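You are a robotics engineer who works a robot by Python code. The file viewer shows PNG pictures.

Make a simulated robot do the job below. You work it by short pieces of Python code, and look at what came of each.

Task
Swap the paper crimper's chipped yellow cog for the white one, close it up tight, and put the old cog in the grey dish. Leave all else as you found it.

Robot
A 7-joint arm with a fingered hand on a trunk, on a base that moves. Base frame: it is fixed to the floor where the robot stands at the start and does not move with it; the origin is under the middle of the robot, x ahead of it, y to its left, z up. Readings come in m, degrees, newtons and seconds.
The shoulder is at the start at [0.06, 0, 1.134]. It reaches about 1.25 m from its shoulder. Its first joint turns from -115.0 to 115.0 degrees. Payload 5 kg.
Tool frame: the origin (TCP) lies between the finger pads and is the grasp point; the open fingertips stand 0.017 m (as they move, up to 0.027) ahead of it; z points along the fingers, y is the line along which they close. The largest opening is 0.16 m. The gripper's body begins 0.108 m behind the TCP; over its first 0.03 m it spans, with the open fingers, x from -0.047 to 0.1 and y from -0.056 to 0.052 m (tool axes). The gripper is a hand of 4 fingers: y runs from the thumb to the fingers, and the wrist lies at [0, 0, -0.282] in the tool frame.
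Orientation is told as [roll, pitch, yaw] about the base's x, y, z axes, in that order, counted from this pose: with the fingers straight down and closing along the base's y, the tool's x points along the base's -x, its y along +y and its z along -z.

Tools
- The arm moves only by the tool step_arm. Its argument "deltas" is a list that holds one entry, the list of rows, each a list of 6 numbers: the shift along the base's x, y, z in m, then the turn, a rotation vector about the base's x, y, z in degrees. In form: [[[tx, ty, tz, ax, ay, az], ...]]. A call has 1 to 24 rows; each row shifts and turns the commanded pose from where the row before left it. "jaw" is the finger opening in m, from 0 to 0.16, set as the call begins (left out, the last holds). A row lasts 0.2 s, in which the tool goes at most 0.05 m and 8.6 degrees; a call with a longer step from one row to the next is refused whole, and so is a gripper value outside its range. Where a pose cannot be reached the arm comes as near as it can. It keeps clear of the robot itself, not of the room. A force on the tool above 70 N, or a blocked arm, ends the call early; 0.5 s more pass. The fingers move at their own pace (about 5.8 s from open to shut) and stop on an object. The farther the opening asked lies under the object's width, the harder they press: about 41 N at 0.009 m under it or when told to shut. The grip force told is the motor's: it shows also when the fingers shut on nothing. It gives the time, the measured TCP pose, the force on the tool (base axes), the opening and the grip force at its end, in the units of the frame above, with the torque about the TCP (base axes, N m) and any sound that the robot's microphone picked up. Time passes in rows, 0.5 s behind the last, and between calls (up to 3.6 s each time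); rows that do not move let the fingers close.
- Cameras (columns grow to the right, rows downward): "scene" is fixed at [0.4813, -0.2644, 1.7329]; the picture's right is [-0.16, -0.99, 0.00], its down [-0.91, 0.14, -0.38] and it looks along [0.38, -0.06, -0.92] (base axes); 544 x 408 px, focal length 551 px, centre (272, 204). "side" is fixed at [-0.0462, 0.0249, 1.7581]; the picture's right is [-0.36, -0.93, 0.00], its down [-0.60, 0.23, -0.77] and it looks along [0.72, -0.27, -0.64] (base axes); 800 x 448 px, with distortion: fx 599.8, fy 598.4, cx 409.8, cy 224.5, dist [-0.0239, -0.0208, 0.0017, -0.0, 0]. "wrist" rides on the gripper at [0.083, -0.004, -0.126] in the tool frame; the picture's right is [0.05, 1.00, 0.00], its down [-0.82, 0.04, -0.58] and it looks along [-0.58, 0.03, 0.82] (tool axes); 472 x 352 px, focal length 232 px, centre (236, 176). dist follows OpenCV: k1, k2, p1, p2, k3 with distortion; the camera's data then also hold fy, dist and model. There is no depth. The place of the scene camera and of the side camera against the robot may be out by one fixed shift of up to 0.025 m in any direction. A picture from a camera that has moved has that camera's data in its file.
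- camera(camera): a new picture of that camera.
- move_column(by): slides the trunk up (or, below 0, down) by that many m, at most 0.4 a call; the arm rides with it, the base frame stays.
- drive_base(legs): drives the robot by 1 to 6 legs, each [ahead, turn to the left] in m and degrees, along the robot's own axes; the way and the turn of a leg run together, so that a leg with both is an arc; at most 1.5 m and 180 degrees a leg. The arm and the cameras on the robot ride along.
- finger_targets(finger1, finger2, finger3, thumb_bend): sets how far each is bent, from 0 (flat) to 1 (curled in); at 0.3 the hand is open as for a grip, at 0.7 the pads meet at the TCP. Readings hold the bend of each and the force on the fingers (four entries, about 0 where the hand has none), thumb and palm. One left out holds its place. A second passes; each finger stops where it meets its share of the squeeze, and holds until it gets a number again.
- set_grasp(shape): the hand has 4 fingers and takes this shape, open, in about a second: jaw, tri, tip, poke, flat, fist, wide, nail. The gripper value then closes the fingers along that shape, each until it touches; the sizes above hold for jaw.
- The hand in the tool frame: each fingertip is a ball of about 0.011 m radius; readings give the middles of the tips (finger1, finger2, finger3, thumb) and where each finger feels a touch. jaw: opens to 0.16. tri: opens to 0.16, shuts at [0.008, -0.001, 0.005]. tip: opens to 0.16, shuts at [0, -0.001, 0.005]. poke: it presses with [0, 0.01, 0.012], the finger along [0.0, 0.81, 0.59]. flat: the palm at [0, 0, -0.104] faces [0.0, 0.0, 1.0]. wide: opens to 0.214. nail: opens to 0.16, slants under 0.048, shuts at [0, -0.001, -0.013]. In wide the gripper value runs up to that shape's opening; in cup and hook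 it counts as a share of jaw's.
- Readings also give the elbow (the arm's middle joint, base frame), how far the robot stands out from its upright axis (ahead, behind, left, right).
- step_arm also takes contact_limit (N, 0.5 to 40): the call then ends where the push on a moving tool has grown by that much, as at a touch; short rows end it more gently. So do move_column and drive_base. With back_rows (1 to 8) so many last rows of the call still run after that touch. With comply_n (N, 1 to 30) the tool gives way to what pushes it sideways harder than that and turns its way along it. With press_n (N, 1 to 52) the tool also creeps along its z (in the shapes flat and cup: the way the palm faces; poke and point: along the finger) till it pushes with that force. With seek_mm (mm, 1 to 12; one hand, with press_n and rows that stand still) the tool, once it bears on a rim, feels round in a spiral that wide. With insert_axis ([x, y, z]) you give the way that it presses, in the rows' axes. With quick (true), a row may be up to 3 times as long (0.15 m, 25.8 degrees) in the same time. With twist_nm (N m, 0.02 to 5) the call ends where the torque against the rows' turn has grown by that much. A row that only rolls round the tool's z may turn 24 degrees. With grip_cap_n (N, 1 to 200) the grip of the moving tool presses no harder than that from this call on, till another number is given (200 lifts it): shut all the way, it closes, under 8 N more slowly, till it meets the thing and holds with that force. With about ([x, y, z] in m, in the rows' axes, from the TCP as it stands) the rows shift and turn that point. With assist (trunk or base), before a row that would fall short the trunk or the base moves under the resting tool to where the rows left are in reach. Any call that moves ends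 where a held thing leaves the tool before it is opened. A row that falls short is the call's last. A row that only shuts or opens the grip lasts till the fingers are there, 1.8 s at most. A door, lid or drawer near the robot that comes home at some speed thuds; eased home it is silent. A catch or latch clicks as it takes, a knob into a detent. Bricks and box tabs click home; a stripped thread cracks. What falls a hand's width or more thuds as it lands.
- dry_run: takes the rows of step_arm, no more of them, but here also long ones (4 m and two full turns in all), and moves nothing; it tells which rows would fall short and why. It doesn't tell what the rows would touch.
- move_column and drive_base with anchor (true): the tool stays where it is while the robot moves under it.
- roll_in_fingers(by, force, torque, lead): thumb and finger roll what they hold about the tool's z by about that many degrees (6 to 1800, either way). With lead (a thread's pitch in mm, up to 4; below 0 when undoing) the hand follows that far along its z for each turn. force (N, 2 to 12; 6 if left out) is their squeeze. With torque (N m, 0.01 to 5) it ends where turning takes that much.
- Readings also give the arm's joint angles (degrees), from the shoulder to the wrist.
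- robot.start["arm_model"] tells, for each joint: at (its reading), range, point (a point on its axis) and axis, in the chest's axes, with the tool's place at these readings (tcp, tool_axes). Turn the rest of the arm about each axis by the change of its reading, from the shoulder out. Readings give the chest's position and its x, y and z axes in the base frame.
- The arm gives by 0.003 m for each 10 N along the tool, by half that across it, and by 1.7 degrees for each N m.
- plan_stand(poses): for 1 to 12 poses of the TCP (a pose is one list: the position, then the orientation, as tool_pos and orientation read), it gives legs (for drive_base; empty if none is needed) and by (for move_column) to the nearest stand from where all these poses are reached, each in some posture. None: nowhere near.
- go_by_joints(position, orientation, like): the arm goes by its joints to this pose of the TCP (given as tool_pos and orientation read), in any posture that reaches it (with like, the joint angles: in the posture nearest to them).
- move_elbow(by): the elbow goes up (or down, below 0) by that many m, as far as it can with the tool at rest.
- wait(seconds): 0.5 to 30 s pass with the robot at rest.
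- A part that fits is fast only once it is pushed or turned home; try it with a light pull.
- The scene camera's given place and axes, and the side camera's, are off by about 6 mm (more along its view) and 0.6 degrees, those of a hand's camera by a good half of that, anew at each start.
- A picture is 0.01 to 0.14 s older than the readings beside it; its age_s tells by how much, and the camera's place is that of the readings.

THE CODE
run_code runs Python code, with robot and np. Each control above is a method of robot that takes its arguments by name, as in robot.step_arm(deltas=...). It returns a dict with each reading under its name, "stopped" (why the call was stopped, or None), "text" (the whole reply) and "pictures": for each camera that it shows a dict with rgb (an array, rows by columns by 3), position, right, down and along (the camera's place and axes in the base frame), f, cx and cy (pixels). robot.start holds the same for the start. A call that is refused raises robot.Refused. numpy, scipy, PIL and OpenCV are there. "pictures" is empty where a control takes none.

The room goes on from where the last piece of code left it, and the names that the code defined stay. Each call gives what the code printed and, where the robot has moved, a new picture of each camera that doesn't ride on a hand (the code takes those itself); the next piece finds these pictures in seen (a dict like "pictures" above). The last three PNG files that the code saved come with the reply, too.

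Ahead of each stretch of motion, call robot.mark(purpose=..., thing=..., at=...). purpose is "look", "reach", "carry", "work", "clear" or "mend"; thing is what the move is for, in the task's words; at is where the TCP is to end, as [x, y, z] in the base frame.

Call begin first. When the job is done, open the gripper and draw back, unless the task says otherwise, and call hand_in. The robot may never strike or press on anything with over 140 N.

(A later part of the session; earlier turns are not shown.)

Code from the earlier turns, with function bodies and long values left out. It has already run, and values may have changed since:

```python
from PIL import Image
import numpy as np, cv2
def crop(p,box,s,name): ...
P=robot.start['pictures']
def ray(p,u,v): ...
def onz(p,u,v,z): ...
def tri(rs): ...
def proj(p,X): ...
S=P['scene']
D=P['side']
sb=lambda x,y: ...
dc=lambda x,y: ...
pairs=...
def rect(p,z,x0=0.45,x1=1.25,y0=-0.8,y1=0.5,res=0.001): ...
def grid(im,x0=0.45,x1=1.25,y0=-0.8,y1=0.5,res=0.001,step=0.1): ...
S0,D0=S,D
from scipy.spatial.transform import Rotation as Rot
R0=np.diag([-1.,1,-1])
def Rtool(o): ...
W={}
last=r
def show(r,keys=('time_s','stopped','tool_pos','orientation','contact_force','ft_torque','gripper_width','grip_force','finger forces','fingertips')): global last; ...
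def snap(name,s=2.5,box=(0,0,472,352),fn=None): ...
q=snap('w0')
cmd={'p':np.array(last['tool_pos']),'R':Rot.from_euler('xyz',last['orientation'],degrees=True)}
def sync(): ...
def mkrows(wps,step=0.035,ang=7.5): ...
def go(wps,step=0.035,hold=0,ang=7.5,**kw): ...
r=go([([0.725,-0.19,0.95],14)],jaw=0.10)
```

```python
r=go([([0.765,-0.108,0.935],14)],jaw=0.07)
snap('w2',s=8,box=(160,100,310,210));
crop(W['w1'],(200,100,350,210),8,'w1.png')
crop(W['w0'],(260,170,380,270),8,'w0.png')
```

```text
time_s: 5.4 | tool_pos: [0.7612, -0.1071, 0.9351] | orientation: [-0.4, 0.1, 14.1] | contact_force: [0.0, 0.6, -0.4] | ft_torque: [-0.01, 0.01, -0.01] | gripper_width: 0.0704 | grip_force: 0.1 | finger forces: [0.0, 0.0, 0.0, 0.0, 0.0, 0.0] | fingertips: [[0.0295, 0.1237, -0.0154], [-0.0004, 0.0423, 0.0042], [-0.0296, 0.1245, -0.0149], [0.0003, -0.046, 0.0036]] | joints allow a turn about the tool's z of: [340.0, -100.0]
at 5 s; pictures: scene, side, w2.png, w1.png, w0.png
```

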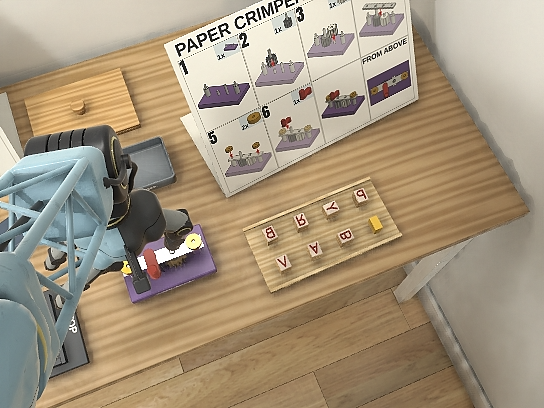

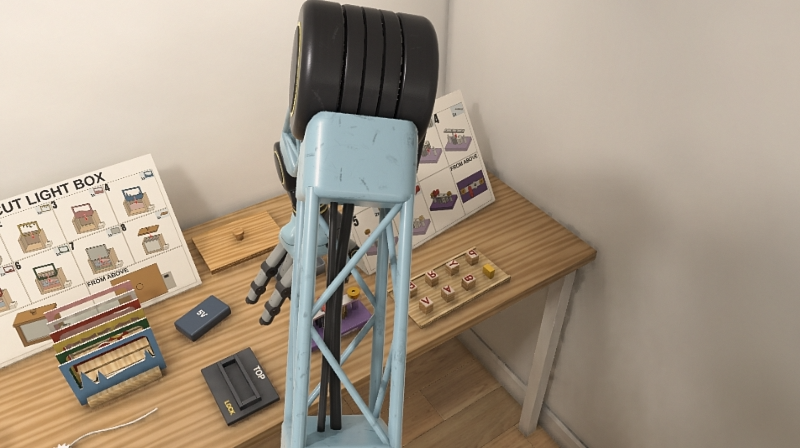

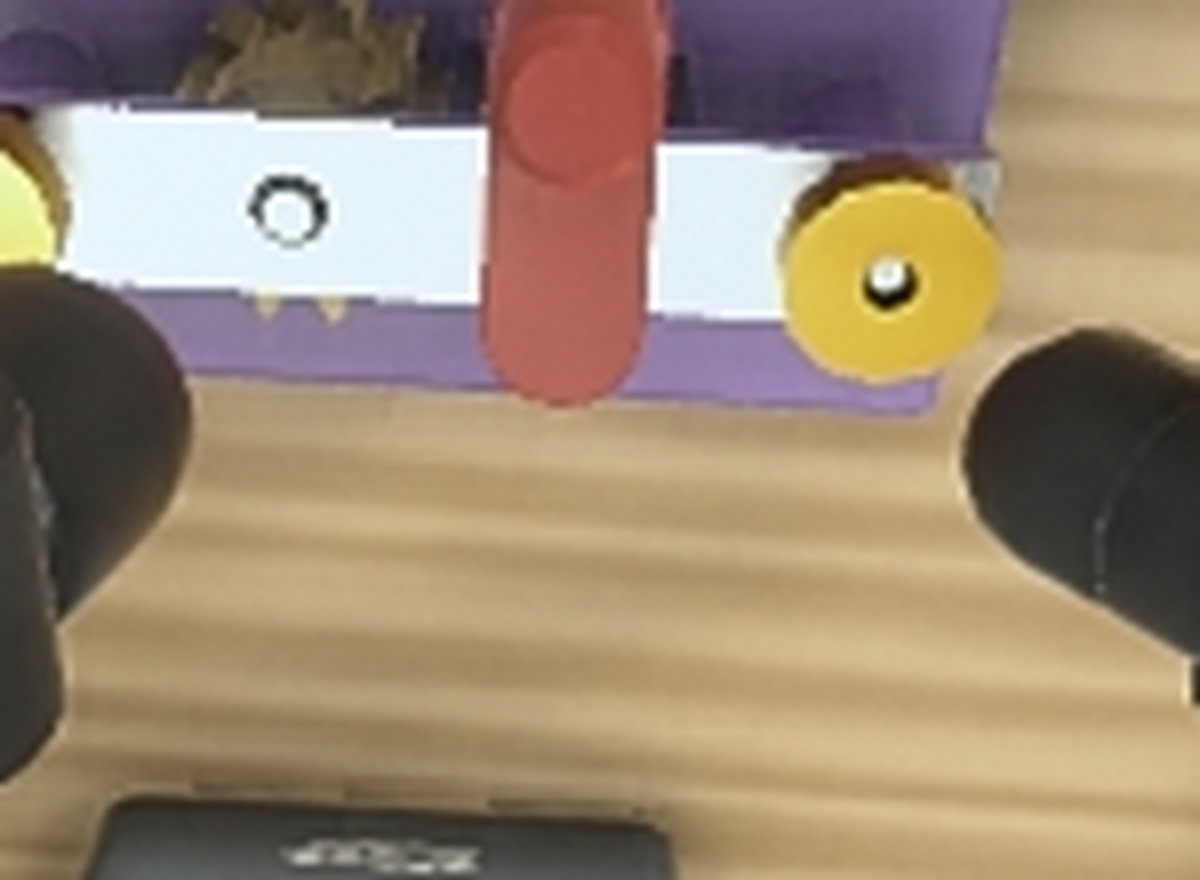

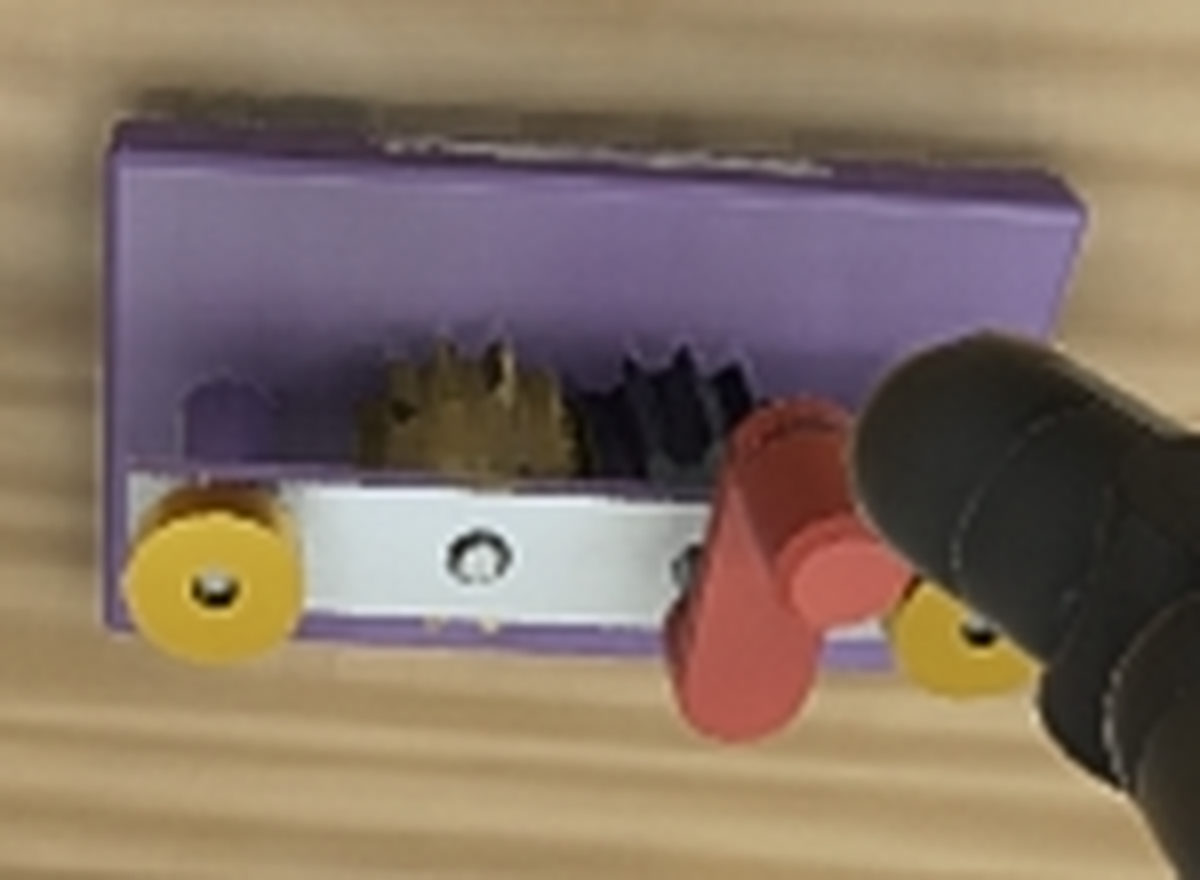

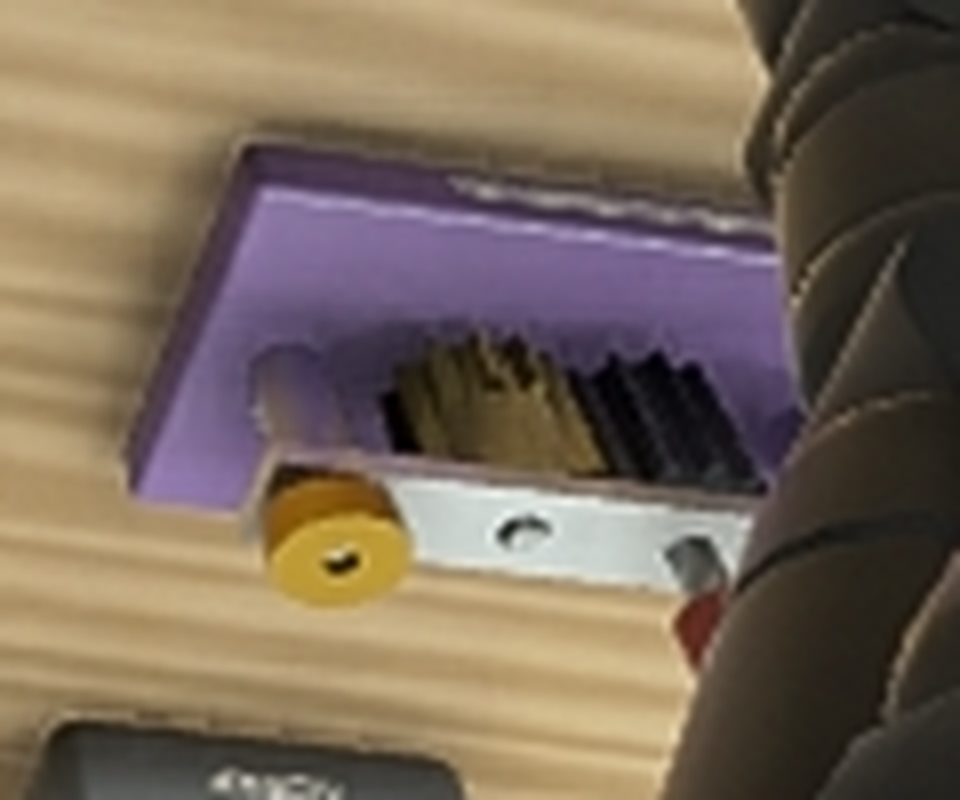

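```python
def camT(p,pos,ori):
    R=Rtool(ori); C=np.stack([p['right'],p['down'],p['along']],1)
    return R.T@(p['position']-pos), R.T@C
print(camT(P['wrist'],np.array(robot.start['tool_pos']),robot.start['orientation']))
for k in W: print(k,camT(W[k],W[k]['tool_pos'],W[k]['ori'])[0],W[k]['position'],W[k]['along'])
for i in range(3):
    q=robot.camera(camera='wrist'); print(q.keys(),q['pictures']['wrist']['position'],q['pictures']['wrist']['along'],q['pictures']['wrist']['age_s'])
f0=lambda x,y:ray(W['w0'],260+x/8,170+y/8)
f1=lambda x,y:ray(W['w1'],200+x/8,100+y/8)
f2=lambda x,y:ray(W['w2'],160+x/8,100+y/8)
print('nutR',tri([f0(341,559),f1(214,587)]))
print('nutL',tri([f2(890,282),f1(978,628)]))
print('hole',tri([f0(524,534),f1(479,556),f2(289,211)]))
print('knob',tri([f1(850,578),f2(576,110)]))
print('hubend',tri([f1(735,743),f2(562,407)]))
print('baseFR',tri([f0(255,188),f1(115,165)]))
print('baseFRlow',tri([f0(240,145),f1(118,120)]))
crop(W['w2'],(110,30,330,190),5.5,'w2.png')
```

```text
(array([ 0.0839, -0.0017, -0.1274]), array([[ 0.0526, -0.817 , -0.5742],
       [ 0.9987,  0.043 ,  0.0301],
       [ 0.0001, -0.575 ,  0.8182]]))
w0 [ 0.0825 -0.0025 -0.1293] [ 0.5816 -0.3739  1.0812] [ 0.5306  0.2276 -0.8164]
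w1 [ 0.0821 -0.0044 -0.127 ] [ 0.6443 -0.2124  1.078 ] [ 0.5508  0.1626 -0.8187]
w2 [ 0.0814 -0.003  -0.1271] [ 0.683  -0.1289  1.0624] [ 0.5503  0.1656 -0.8185]
dict_keys(['stopped', 'text', 'taken', 'pictures']) [ 0.683  -0.1289  1.0624] [ 0.5503  0.1656 -0.8185] 0.054
dict_keys(['stopped', 'text', 'taken', 'pictures']) [ 0.683  -0.1289  1.0624] [ 0.5503  0.1656 -0.8185] 0.054
dict_keys(['stopped', 'text', 'taken', 'pictures']) [ 0.683  -0.1289  1.0624] [ 0.5503  0.1656 -0.8185] 0.054
nutR (array([ 0.7895, -0.1805,  0.8616]), [3.040925537191036e-05, 3.0409255371753285e-05])
nutL (array([ 0.7683, -0.068 ,  0.8523]), [0.0010523035560391829, 0.0010523035560391714])
hole (array([ 0.7823, -0.1411,  0.8476]), [0.0006403856028196434, 0.0011299391415040363, 0.0008075747457460867])
knob (array([ 0.7422, -0.1147,  0.8971]), [0.000312119121483915, 0.00031211912148394126])
hubend (array([ 0.7856, -0.1041,  0.8725]), [0.0005468980573442703, 0.0005468980573445017])
baseFR (array([ 0.7544, -0.2079,  0.8096]), [2.9048746587096934e-05, 2.9048746587139347e-05])
baseFRlow (array([ 0.7524, -0.2093,  0.7985]), [0.0008038708615878083, 0.0008038708615880319])
at 5 s; pictures: w2.png
```

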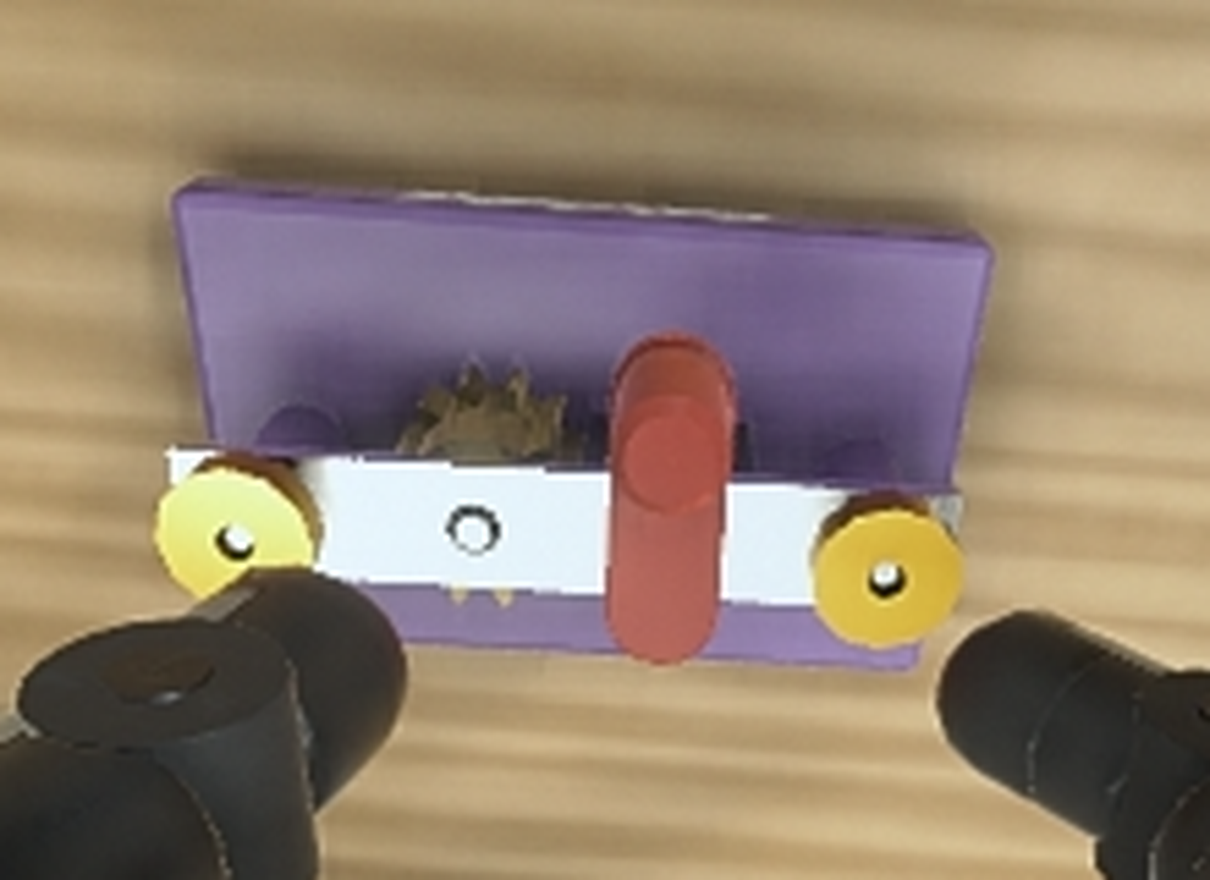

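```python
tc=np.array([0.083,-0.004,-0.126])
Rc=Rot.from_matrix(np.array([camT(W[k],W[k]['tool_pos'],W[k]['ori'])[1] for k in W]+[camT(P['wrist'],np.array(robot.start['tool_pos']),robot.start['orientation'])[1]])).mean().as_matrix()
def toolpose(p):
    C=np.stack([p['right'],p['down'],p['along']],1); R=C@Rc.T
    return p['position']-R@tc,R
def circ(c,r,n=48): 
    a=np.linspace(0,2*np.pi,n); return np.array(c)+r*np.stack([np.cos(a),np.sin(a),0*a],1)
def ball(p,c,r):
    d=c-p['position'];d/=np.linalg.norm(d);a=np.cross(d,[0,1,0.1]);a/=np.linalg.norm(a);b=np.cross(d,a);t=np.linspace(0,2*np.pi,40)
    return c+r*(np.outer(np.cos(t),a)+np.outer(np.sin(t),b))
def over(p,curves,box,s,fn=None,tips=True,gamma=1.0):
    im=Image.fromarray(p['rgb']).crop(box); im=np.array(im.resize((int(im.width*s),int(im.height*s)),Image.BICUBIC))
    if gamma!=1: im=(255*(im/255.)**gamma).astype(np.uint8)
    cs=list(curves)
    if tips and 'tips' in p:
        t,R=toolpose(p); cs+=[ball(p,t+R@p['tips'][1],0.011),ball(p,t+R@p['tips'][3],0.012)]
    for c in cs:
        uv=(proj(p,c).T-np.array(box[:2]))*s
        cv2.polylines(im,[np.round(uv*16).astype(np.int32)],False,(0,255,0),1,cv2.LINE_AA,4)
    if fn: Image.fromarray(im).save(fn)
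    return im
for k in W: 
    t,R=toolpose(W[k]); print(k,t,Rot.from_matrix(R@R0).as_euler('xyz',degrees=True))
g2=lambda x,y:ray(W['w2'],110+x/5.5,30+y/5.5)
print(tri([f0(341,559),f1(214,587),g2(235,540)]))
for z in (0.855,0.858,0.861):
  a=onz(W['w2'],110+235/5.5,30+540/5.5,z); b=onz(W['w2'],160+890/8,100+282/8,z); print(z,a,b,np.linalg.norm(a-b),np.degrees(np.arctan2(*(b-a)[1::-1])))
M=dict(c=np.array([0.7783,-0.1250]),a=12.5,zb=0.8475,zn=0.859)
def L(u,v,z):  # u along the bridge to the left, v away from the robot
    a=np.radians(M['a']); return np.array([*(M['c']+u*np.array([-np.sin(a),np.cos(a)])+v*np.array([np.cos(a),np.sin(a)])),z])
def boxc(hu,hv,z,u0=0,v0=0): return np.array([L(u0+a*hu,v0+b*hv,z) for a,b in[(1,1),(1,-1),(-1,-1),(-1,1),(1,1)]])
def model():
    return [boxc(0.075,0.045,0.806),boxc(0.068,0.012,M['zb']),circ(L(0.056,0,M['zn']),0.0135),circ(L(-0.056,0,M['zn']),0.0135),circ(L(-0.0175,0,M['zb']),0.005),circ(L(0.0175,0,0.877),0.009),circ(L(0.0175,-0.032,0.897),0.007)]
over(W['w2'],model(),(110,30,330,190),5.5,'w2.png');over(W['w1'],model(),(120,90,350,210),5,'w1.png');over(W['w0'],model(),(260,130,400,270),7,'w0.png');
```

```text
w0 [ 0.6582 -0.3414  0.9553] [-0.0654 -0.065  20.3463]
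w1 [ 0.7238 -0.1893  0.9518] [-0.3482  0.1409 13.9579]
w2 [ 0.7624 -0.1054  0.9362] [-0.2623  0.1188 14.1388]
(array([ 0.7911, -0.179 ,  0.8592]), [0.0006143327465394032, 0.0010517899026158911, 0.0009593762449127645])
0.855 [ 0.7927 -0.1792  0.855 ] [ 0.7661 -0.0685  0.855 ] 0.11383746397877212 103.51070017600576
0.858 [ 0.7912 -0.1784  0.858 ] [ 0.7649 -0.0694  0.858 ] 0.1121908275663502 103.51070017600583
0.861 [ 0.7896 -0.1777  0.861 ] [ 0.7637 -0.0702  0.861 ] 0.11054419115392816 103.51070017600578
at 5 s; pictures: w2.png, w1.png, w0.png
```

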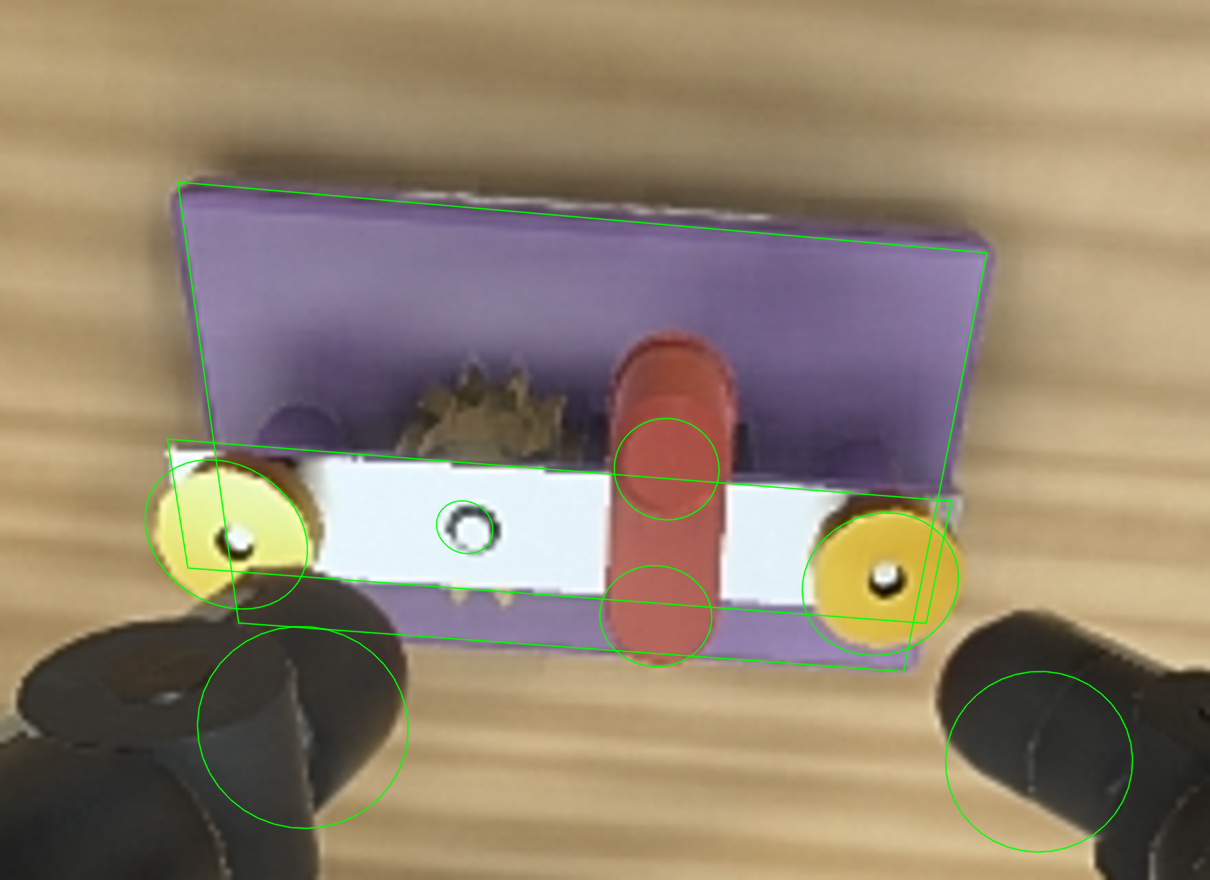

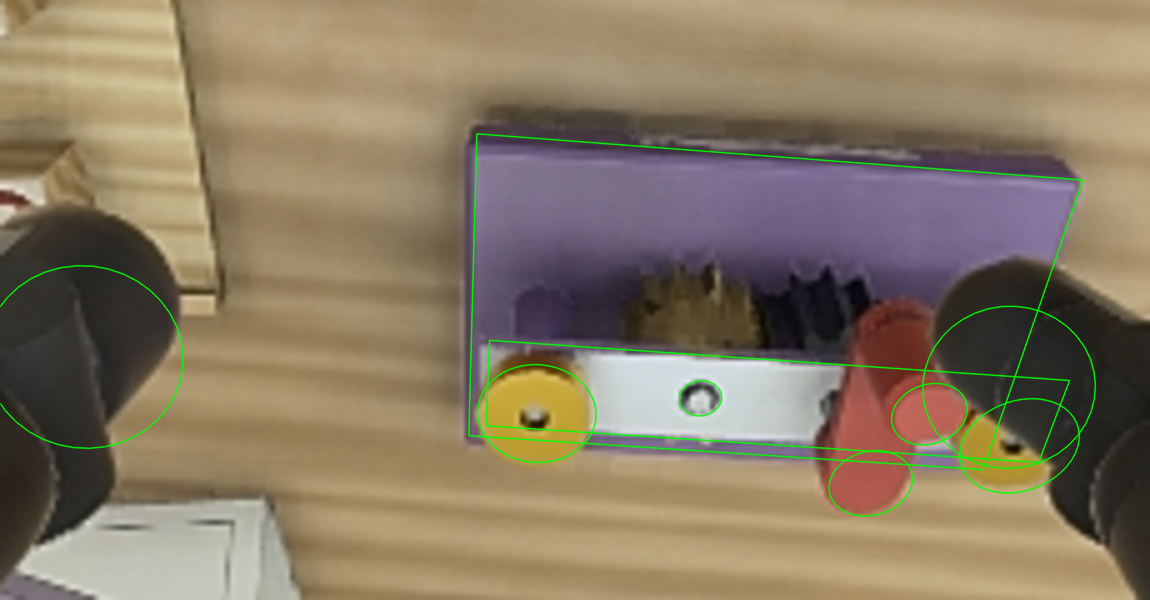

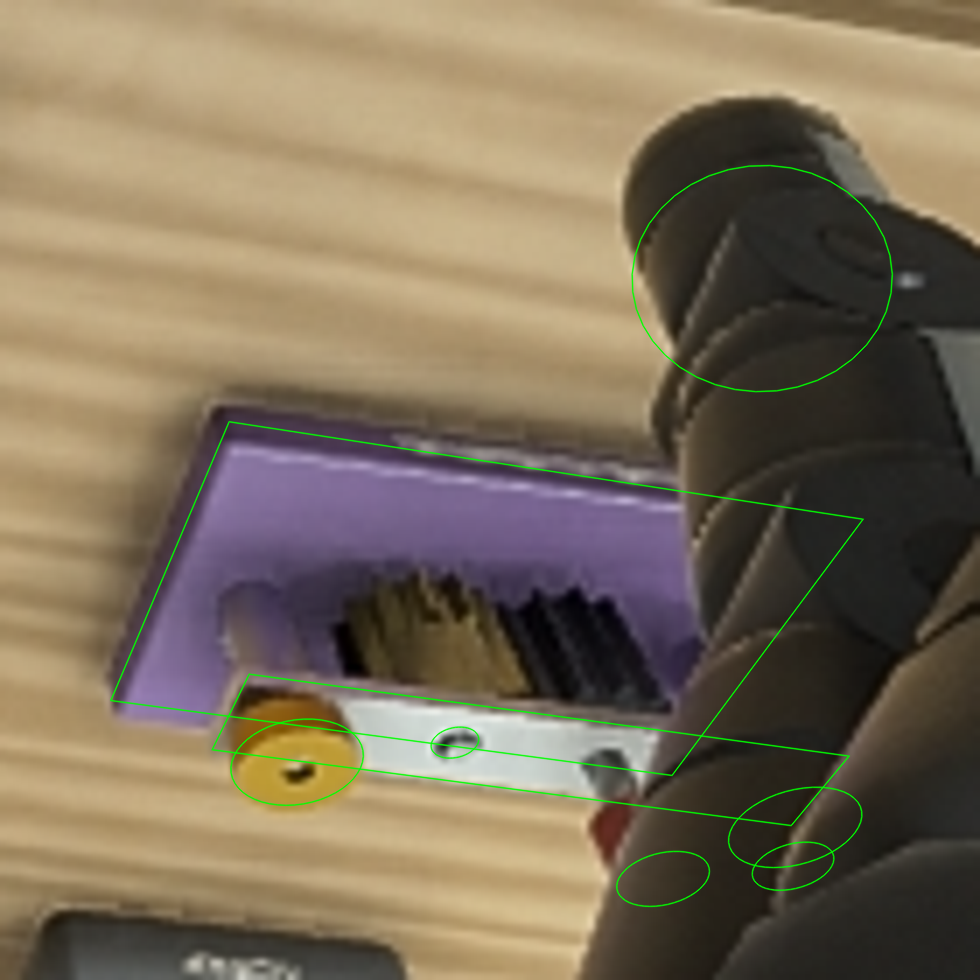

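```python
def tile(ims,fn):
    h=max(i.shape[0] for i in ims); Image.fromarray(np.hstack([np.pad(i,((0,h-i.shape[0]),(0,6),(0,0))) for i in ims])).save(fn)
tile([over(D0,[],(305,285,350,330),14),over(S0,[],(135,240,175,285),14)],'a.png')
tile([over(S0,[],(270,85,315,140),10),over(D0,[],(395,180,455,230),10),over(W['w0'],[],(130,260,170,305),8,tips=False)],'b.png')
t,R=toolpose(W['w2'])
tips=[t+R@x for x in W['w2']['tips']]
pw=dict(P['wrist']); t0,R_0=toolpose(pw)
tile([over(seen['scene'],[ball(seen['scene'],x,0.011) for x in tips],(20,200,220,310),3),over(seen['side'],[ball(seen['side'],x,0.011) for x in tips],(230,260,330,340),6)],'c.png')
```

```text
at 5 s; pictures: a.png, b.png, c.png
```

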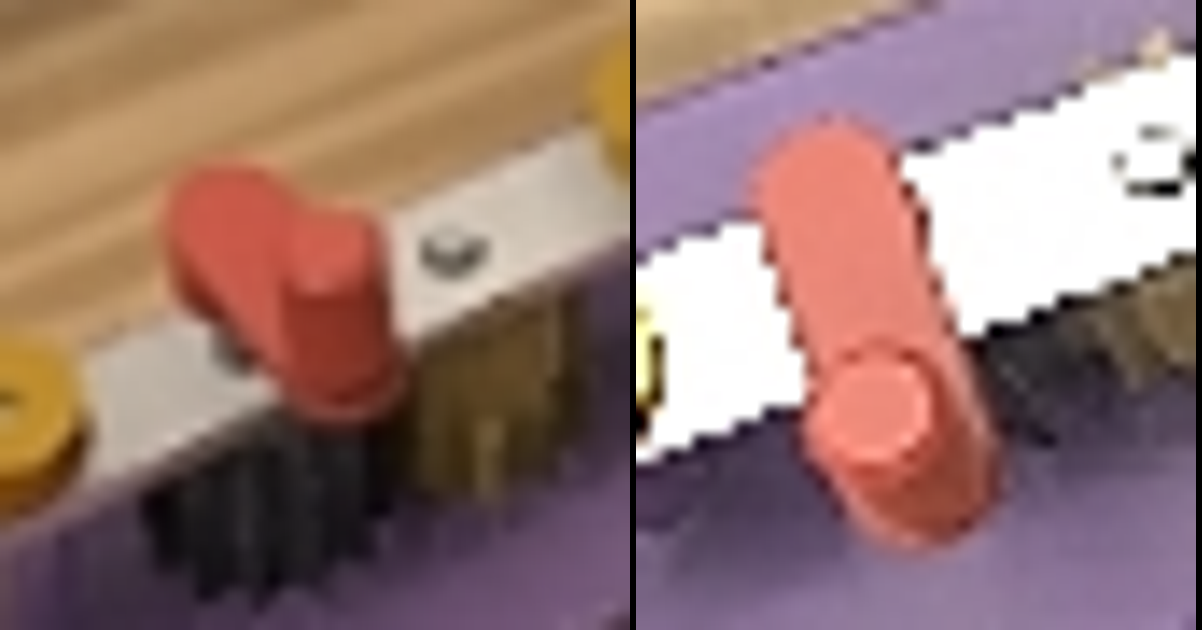

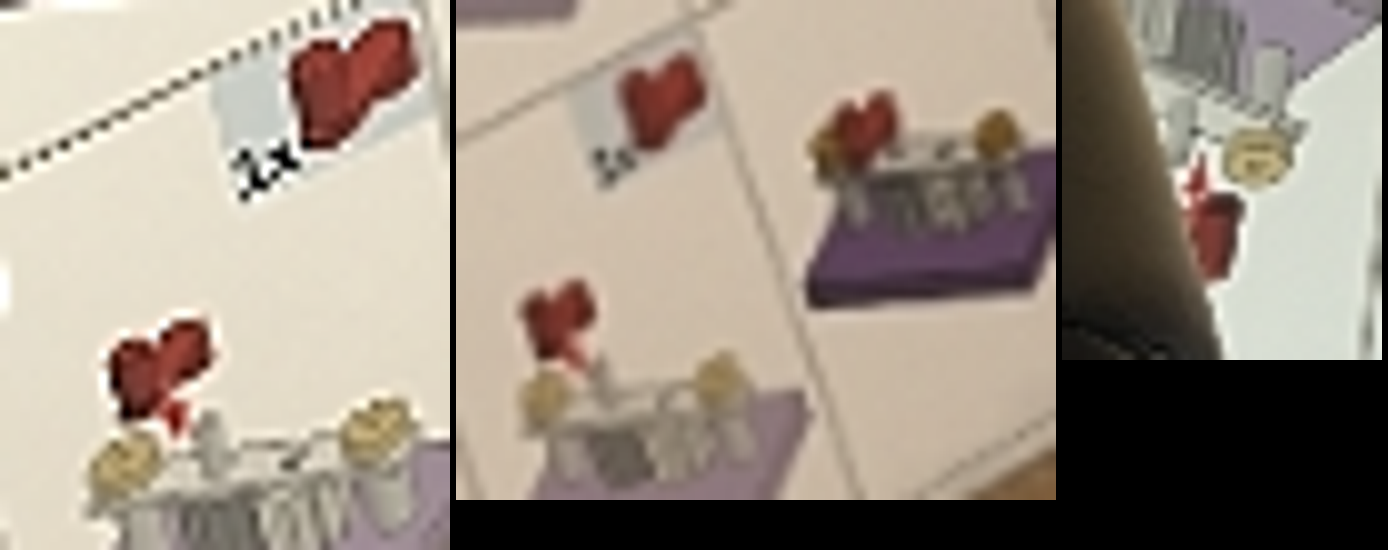

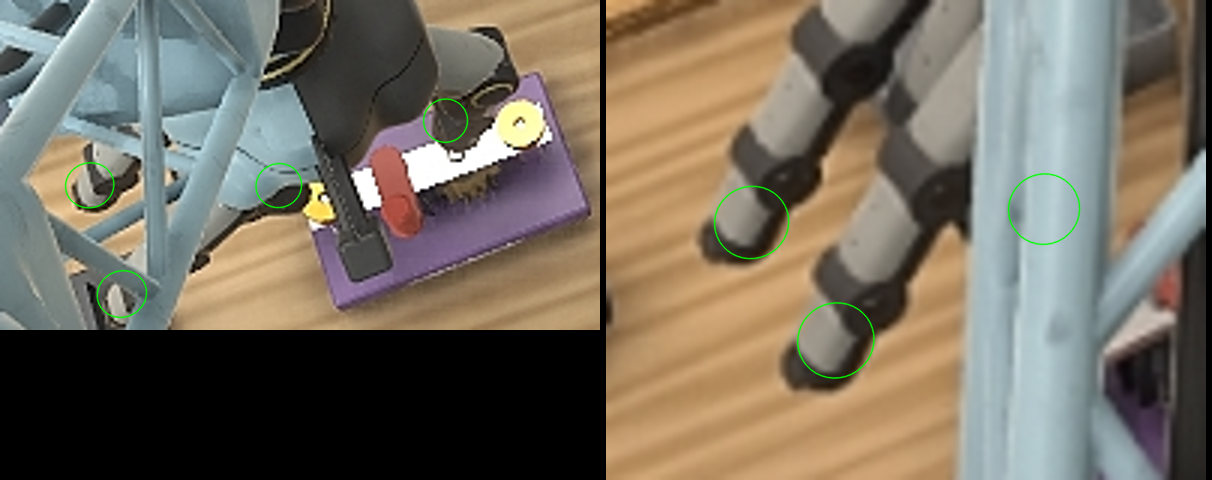

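```python
over(pw,[ball(pw,t0+R_0@np.array(x),0.011) for x in robot.start['fingertips']],(0,60,472,260),3,'a.png')
over(W['w2'],[],(0,0,472,352),2.5,'b.png');
```

```text
at 5 s; pictures: a.png, b.png
```

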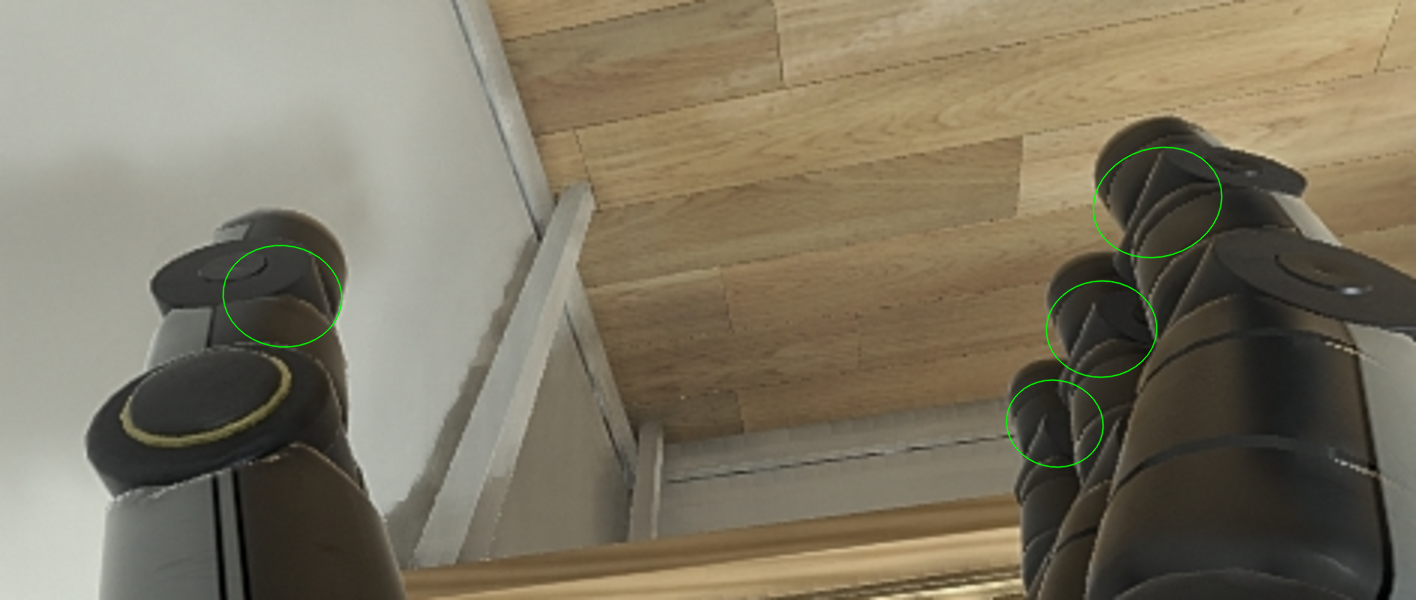

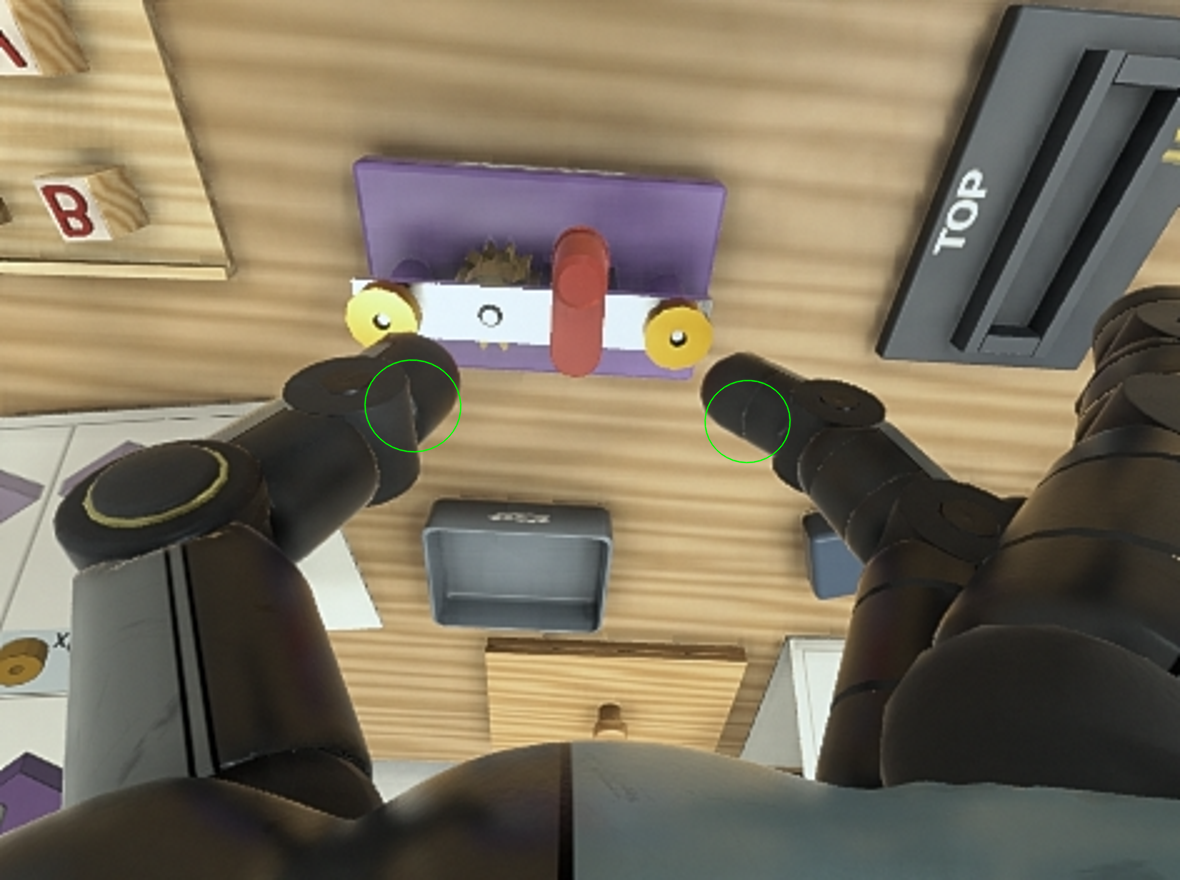

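```python
dcam=np.array([0,0.006,0.0])  # camera axes
def toolpt(u,v,x):
    d=Rc@np.array([(u-236)/232.5,(v-176)/232.5,1]); o=tc+Rc@dcam
    return o+d*(x-o[0])/d[0]
for k,fj,tj,tj2,fj2 in [('w0',(968,417),(188,374),(178,482),(950,520)),('w1',(895,410),(272,379),(120,493),None),('w2',(838,398),(345,386),(156,483),(968,515))]:
    print(k,'tip',W[k]['tips'][1],'dip',toolpt(fj[0]/2.5,fj[1]/2.5,0.0125),'pip',None if fj2 is None else toolpt(fj2[0]/2.5,fj2[1]/2.5,0.0125),'| thumb',W[k]['tips'][3],toolpt(tj[0]/2.5,tj[1]/2.5,0.014),toolpt(tj2[0]/2.5,tj2[1]/2.5,0.017))
for X in ([0.7911,-0.179,0.8592],[0.7649,-0.0694,0.858]):
    print(proj(S0,X),proj(D0,X))
print(pairs['nutR'],pairs['nutL'])
```

```text
w0 tip [-0.0001  0.0905  0.0059] dip [ 0.0125  0.0834 -0.0214] pip [ 0.0125  0.0617 -0.0557] | thumb [ 0.0003 -0.0928  0.0036] [ 0.014  -0.086  -0.0204] [ 0.017  -0.0652 -0.0589]
w1 tip [-0.0001  0.0583  0.0063] dip [ 0.0125  0.0677 -0.0198] pip None | thumb [-0.0006 -0.0647  0.0046] [ 0.014  -0.0682 -0.0209] [ 0.017  -0.0721 -0.0619]
w2 tip [-0.0004  0.0423  0.0042] dip [ 0.0125  0.0563 -0.0156] pip [ 0.0125  0.0656 -0.0542] | thumb [ 0.0003 -0.046   0.0036] [ 0.014  -0.0523 -0.0225] [ 0.017  -0.0683 -0.0593]
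[192.484  241.6784] [357.4882 291.7329]
[127.5896 266.8071] [308.3274 315.5008]
((193.2, 240.8), (353.5, 291.25)) ((128.0, 265.8), (304.75, 314.25))
at 5 s; pictures: none, as the robot has not moved
```

```python
def fix(p):
    if 'pos0' not in p:
        p['pos0']=p['position'].copy(); p['C0']=np.stack([p['right'],p['down'],p['along']],1)
    C=p['C0']@Rot.from_rotvec(drot).as_matrix()
    p['position']=p['pos0']+p['C0']@dcam; p['right'],p['down'],p['along']=C.T
    return p
drot=np.zeros(3)
tc=np.array([0.0828,-0.0036,-0.1264])
def toolpose(p):
    R=p['C0']@Rc.T
    return p['pos0']-R@tc,R
for k in W: fix(W[k])
def snap(name,n=3):
    ps=[robot.camera(camera='wrist')['pictures']['wrist'] for i in range(n)]
    p=ps[-1]
    same=[x['rgb'] for x in ps if np.allclose(x['position'],p['position'],atol=2e-4)]
    p['rgb']=np.round(np.mean(same,0)).astype(np.uint8)
    p['tool_pos']=np.array(last['tool_pos']); p['ori']=np.array(last['orientation']); p['tips']=np.array(last['fingertips'])
    W[name]=fix(p); t,R=toolpose(p); print(name,'tool by camera',t,Rot.from_matrix(R@R0).as_euler('xyz',degrees=True).round(2),'cmd',cmd['p']); return p
print('nutR',tri([f0(341,559),f1(214,587),g2(235,540)]))
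print('hole',tri([f0(524,534),f1(479,556),f2(289,211)]))
print('knob',tri([f1(850,578),f2(576,110)]))
M.update(c=np.array([0.7825,-0.1225]),a=13.5,zb=0.851,zn=0.862)
hub=L(0.0175,0,0.87); print(hub)
show(robot.set_grasp(shape='tip')); sync()
r=go([([hub[0],hub[1],0.905],14.5)],step=0.012,jaw=0.04,hold=4)
p=snap('w3'); over(p,model(),(110,50,350,230),5,'a.png');
```

```text
nutR (array([ 0.7954, -0.1775,  0.8631]), [0.0005624051683347338, 0.0012028780919679793, 0.0009441000138517966])
hole (array([ 0.7867, -0.1397,  0.8515]), [0.0006008071740463888, 0.0012560647021610707, 0.0008214430675189887])
knob (array([ 0.7469, -0.1132,  0.9005]), [0.00031565940898385544, 0.000315659408983942])
[ 0.7784 -0.1055  0.87  ]
time_s: 6.3 | tool_pos: [0.7621, -0.1085, 0.9351] | orientation: [-0.3, 0.1, 14.1] | contact_force: [0.3, -0.3, 0.0] | ft_torque: [0.0, -0.01, -0.02] | gripper_width: 0.1597 | grip_force: 0.0 | finger forces: [0.0, 0.0, 0.1, 0.0, 0.0, 0.1] | fingertips: [[0.0297, 0.1248, -0.0149], [0.0003, 0.0907, 0.0068], [-0.0297, 0.1257, -0.0147], [-0.0003, -0.0911, 0.0052]]
time_s: 8.4 | tool_pos: [0.7806, -0.1042, 0.9032] | orientation: [0.3, 0.1, 14.0] | contact_force: [-0.1, 0.3, 0.3] | mean force: [0.23, -0.12, -0.1] | ft_torque: [-0.03, 0.01, -0.02] | gripper_width: 0.0583 | grip_force: 0.2 | finger forces: [0.0, 0.0, 0.1, 0.1, 0.1, 0.0] | fingertips: [[0.0297, 0.1248, -0.0149], [0.0005, 0.0334, 0.0069], [-0.0297, 0.1257, -0.0147], [0.001, -0.0478, 0.0045]] | joints allow a turn about the tool's z of: [340.0, -100.0]
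w3 tool by camera [ 0.7806 -0.1052  0.9055] [ 0.34 -0.11 14.13] cmd [ 0.7784 -0.1055  0.905 ]
at 9 s; pictures: scene, side, a.png
```

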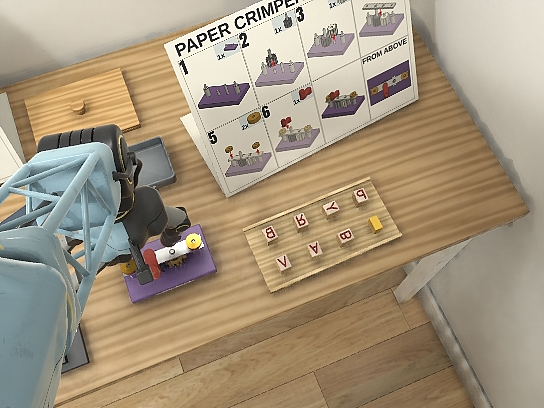

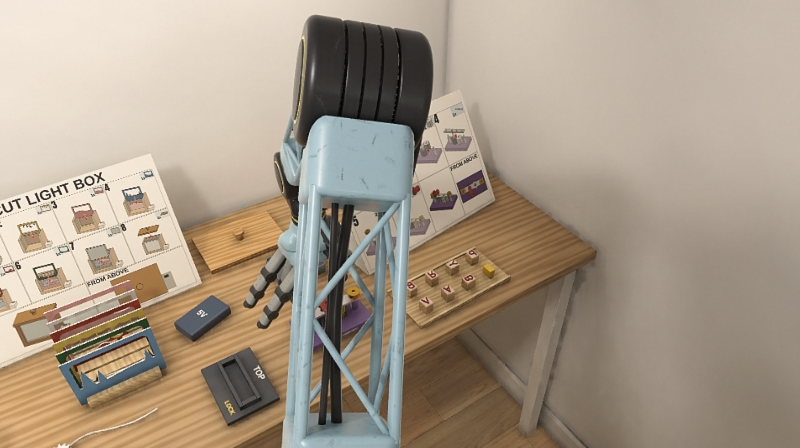

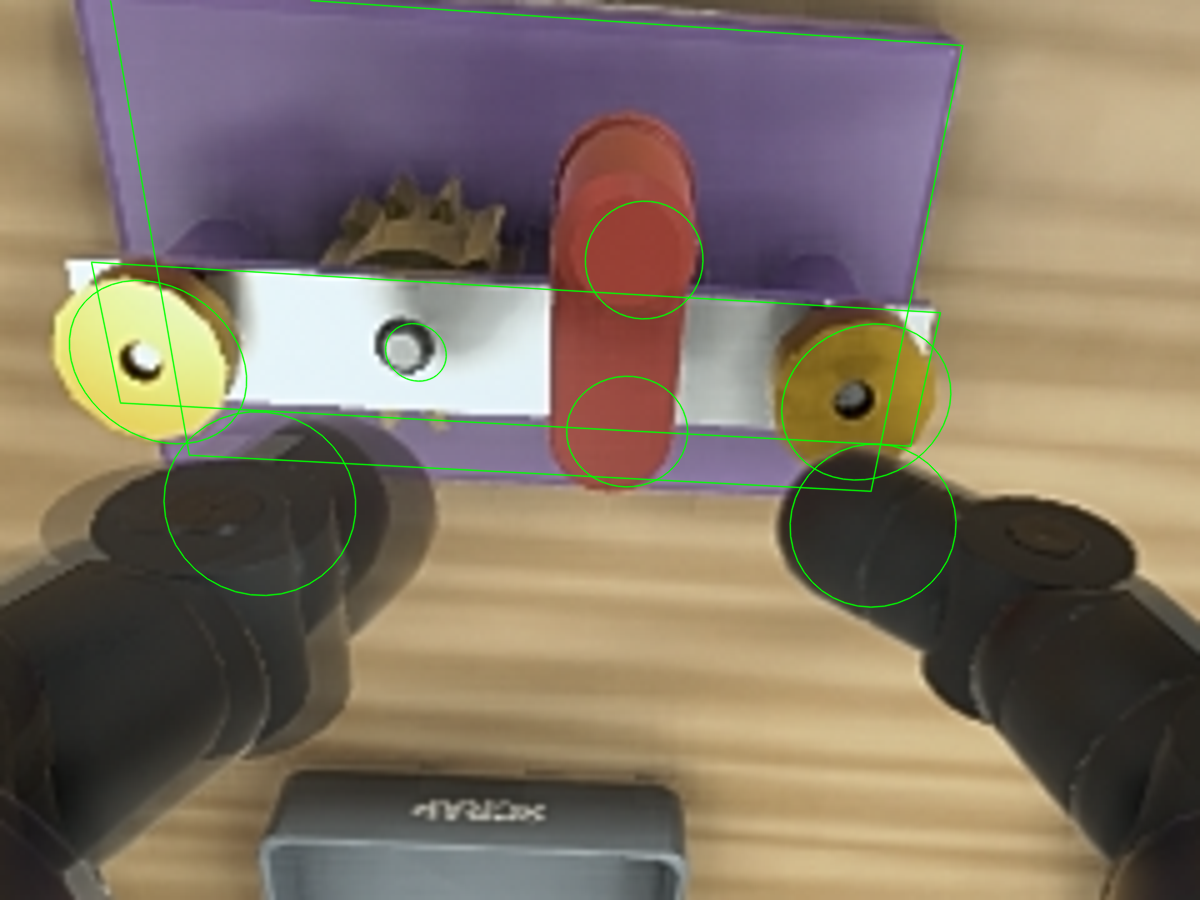

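```python
p=snap('w3'); 
over(p,[],(110,35,320,175),6,'a.png',tips=False)
over(W['w2'],[],(130,55,300,160),7,'b.png',tips=False);
```

```text
w3 tool by camera [ 0.7806 -0.1052  0.9055] [ 0.34 -0.11 14.13] cmd [ 0.7784 -0.1055  0.905 ]
at 9 s; pictures: a.png, b.png
```

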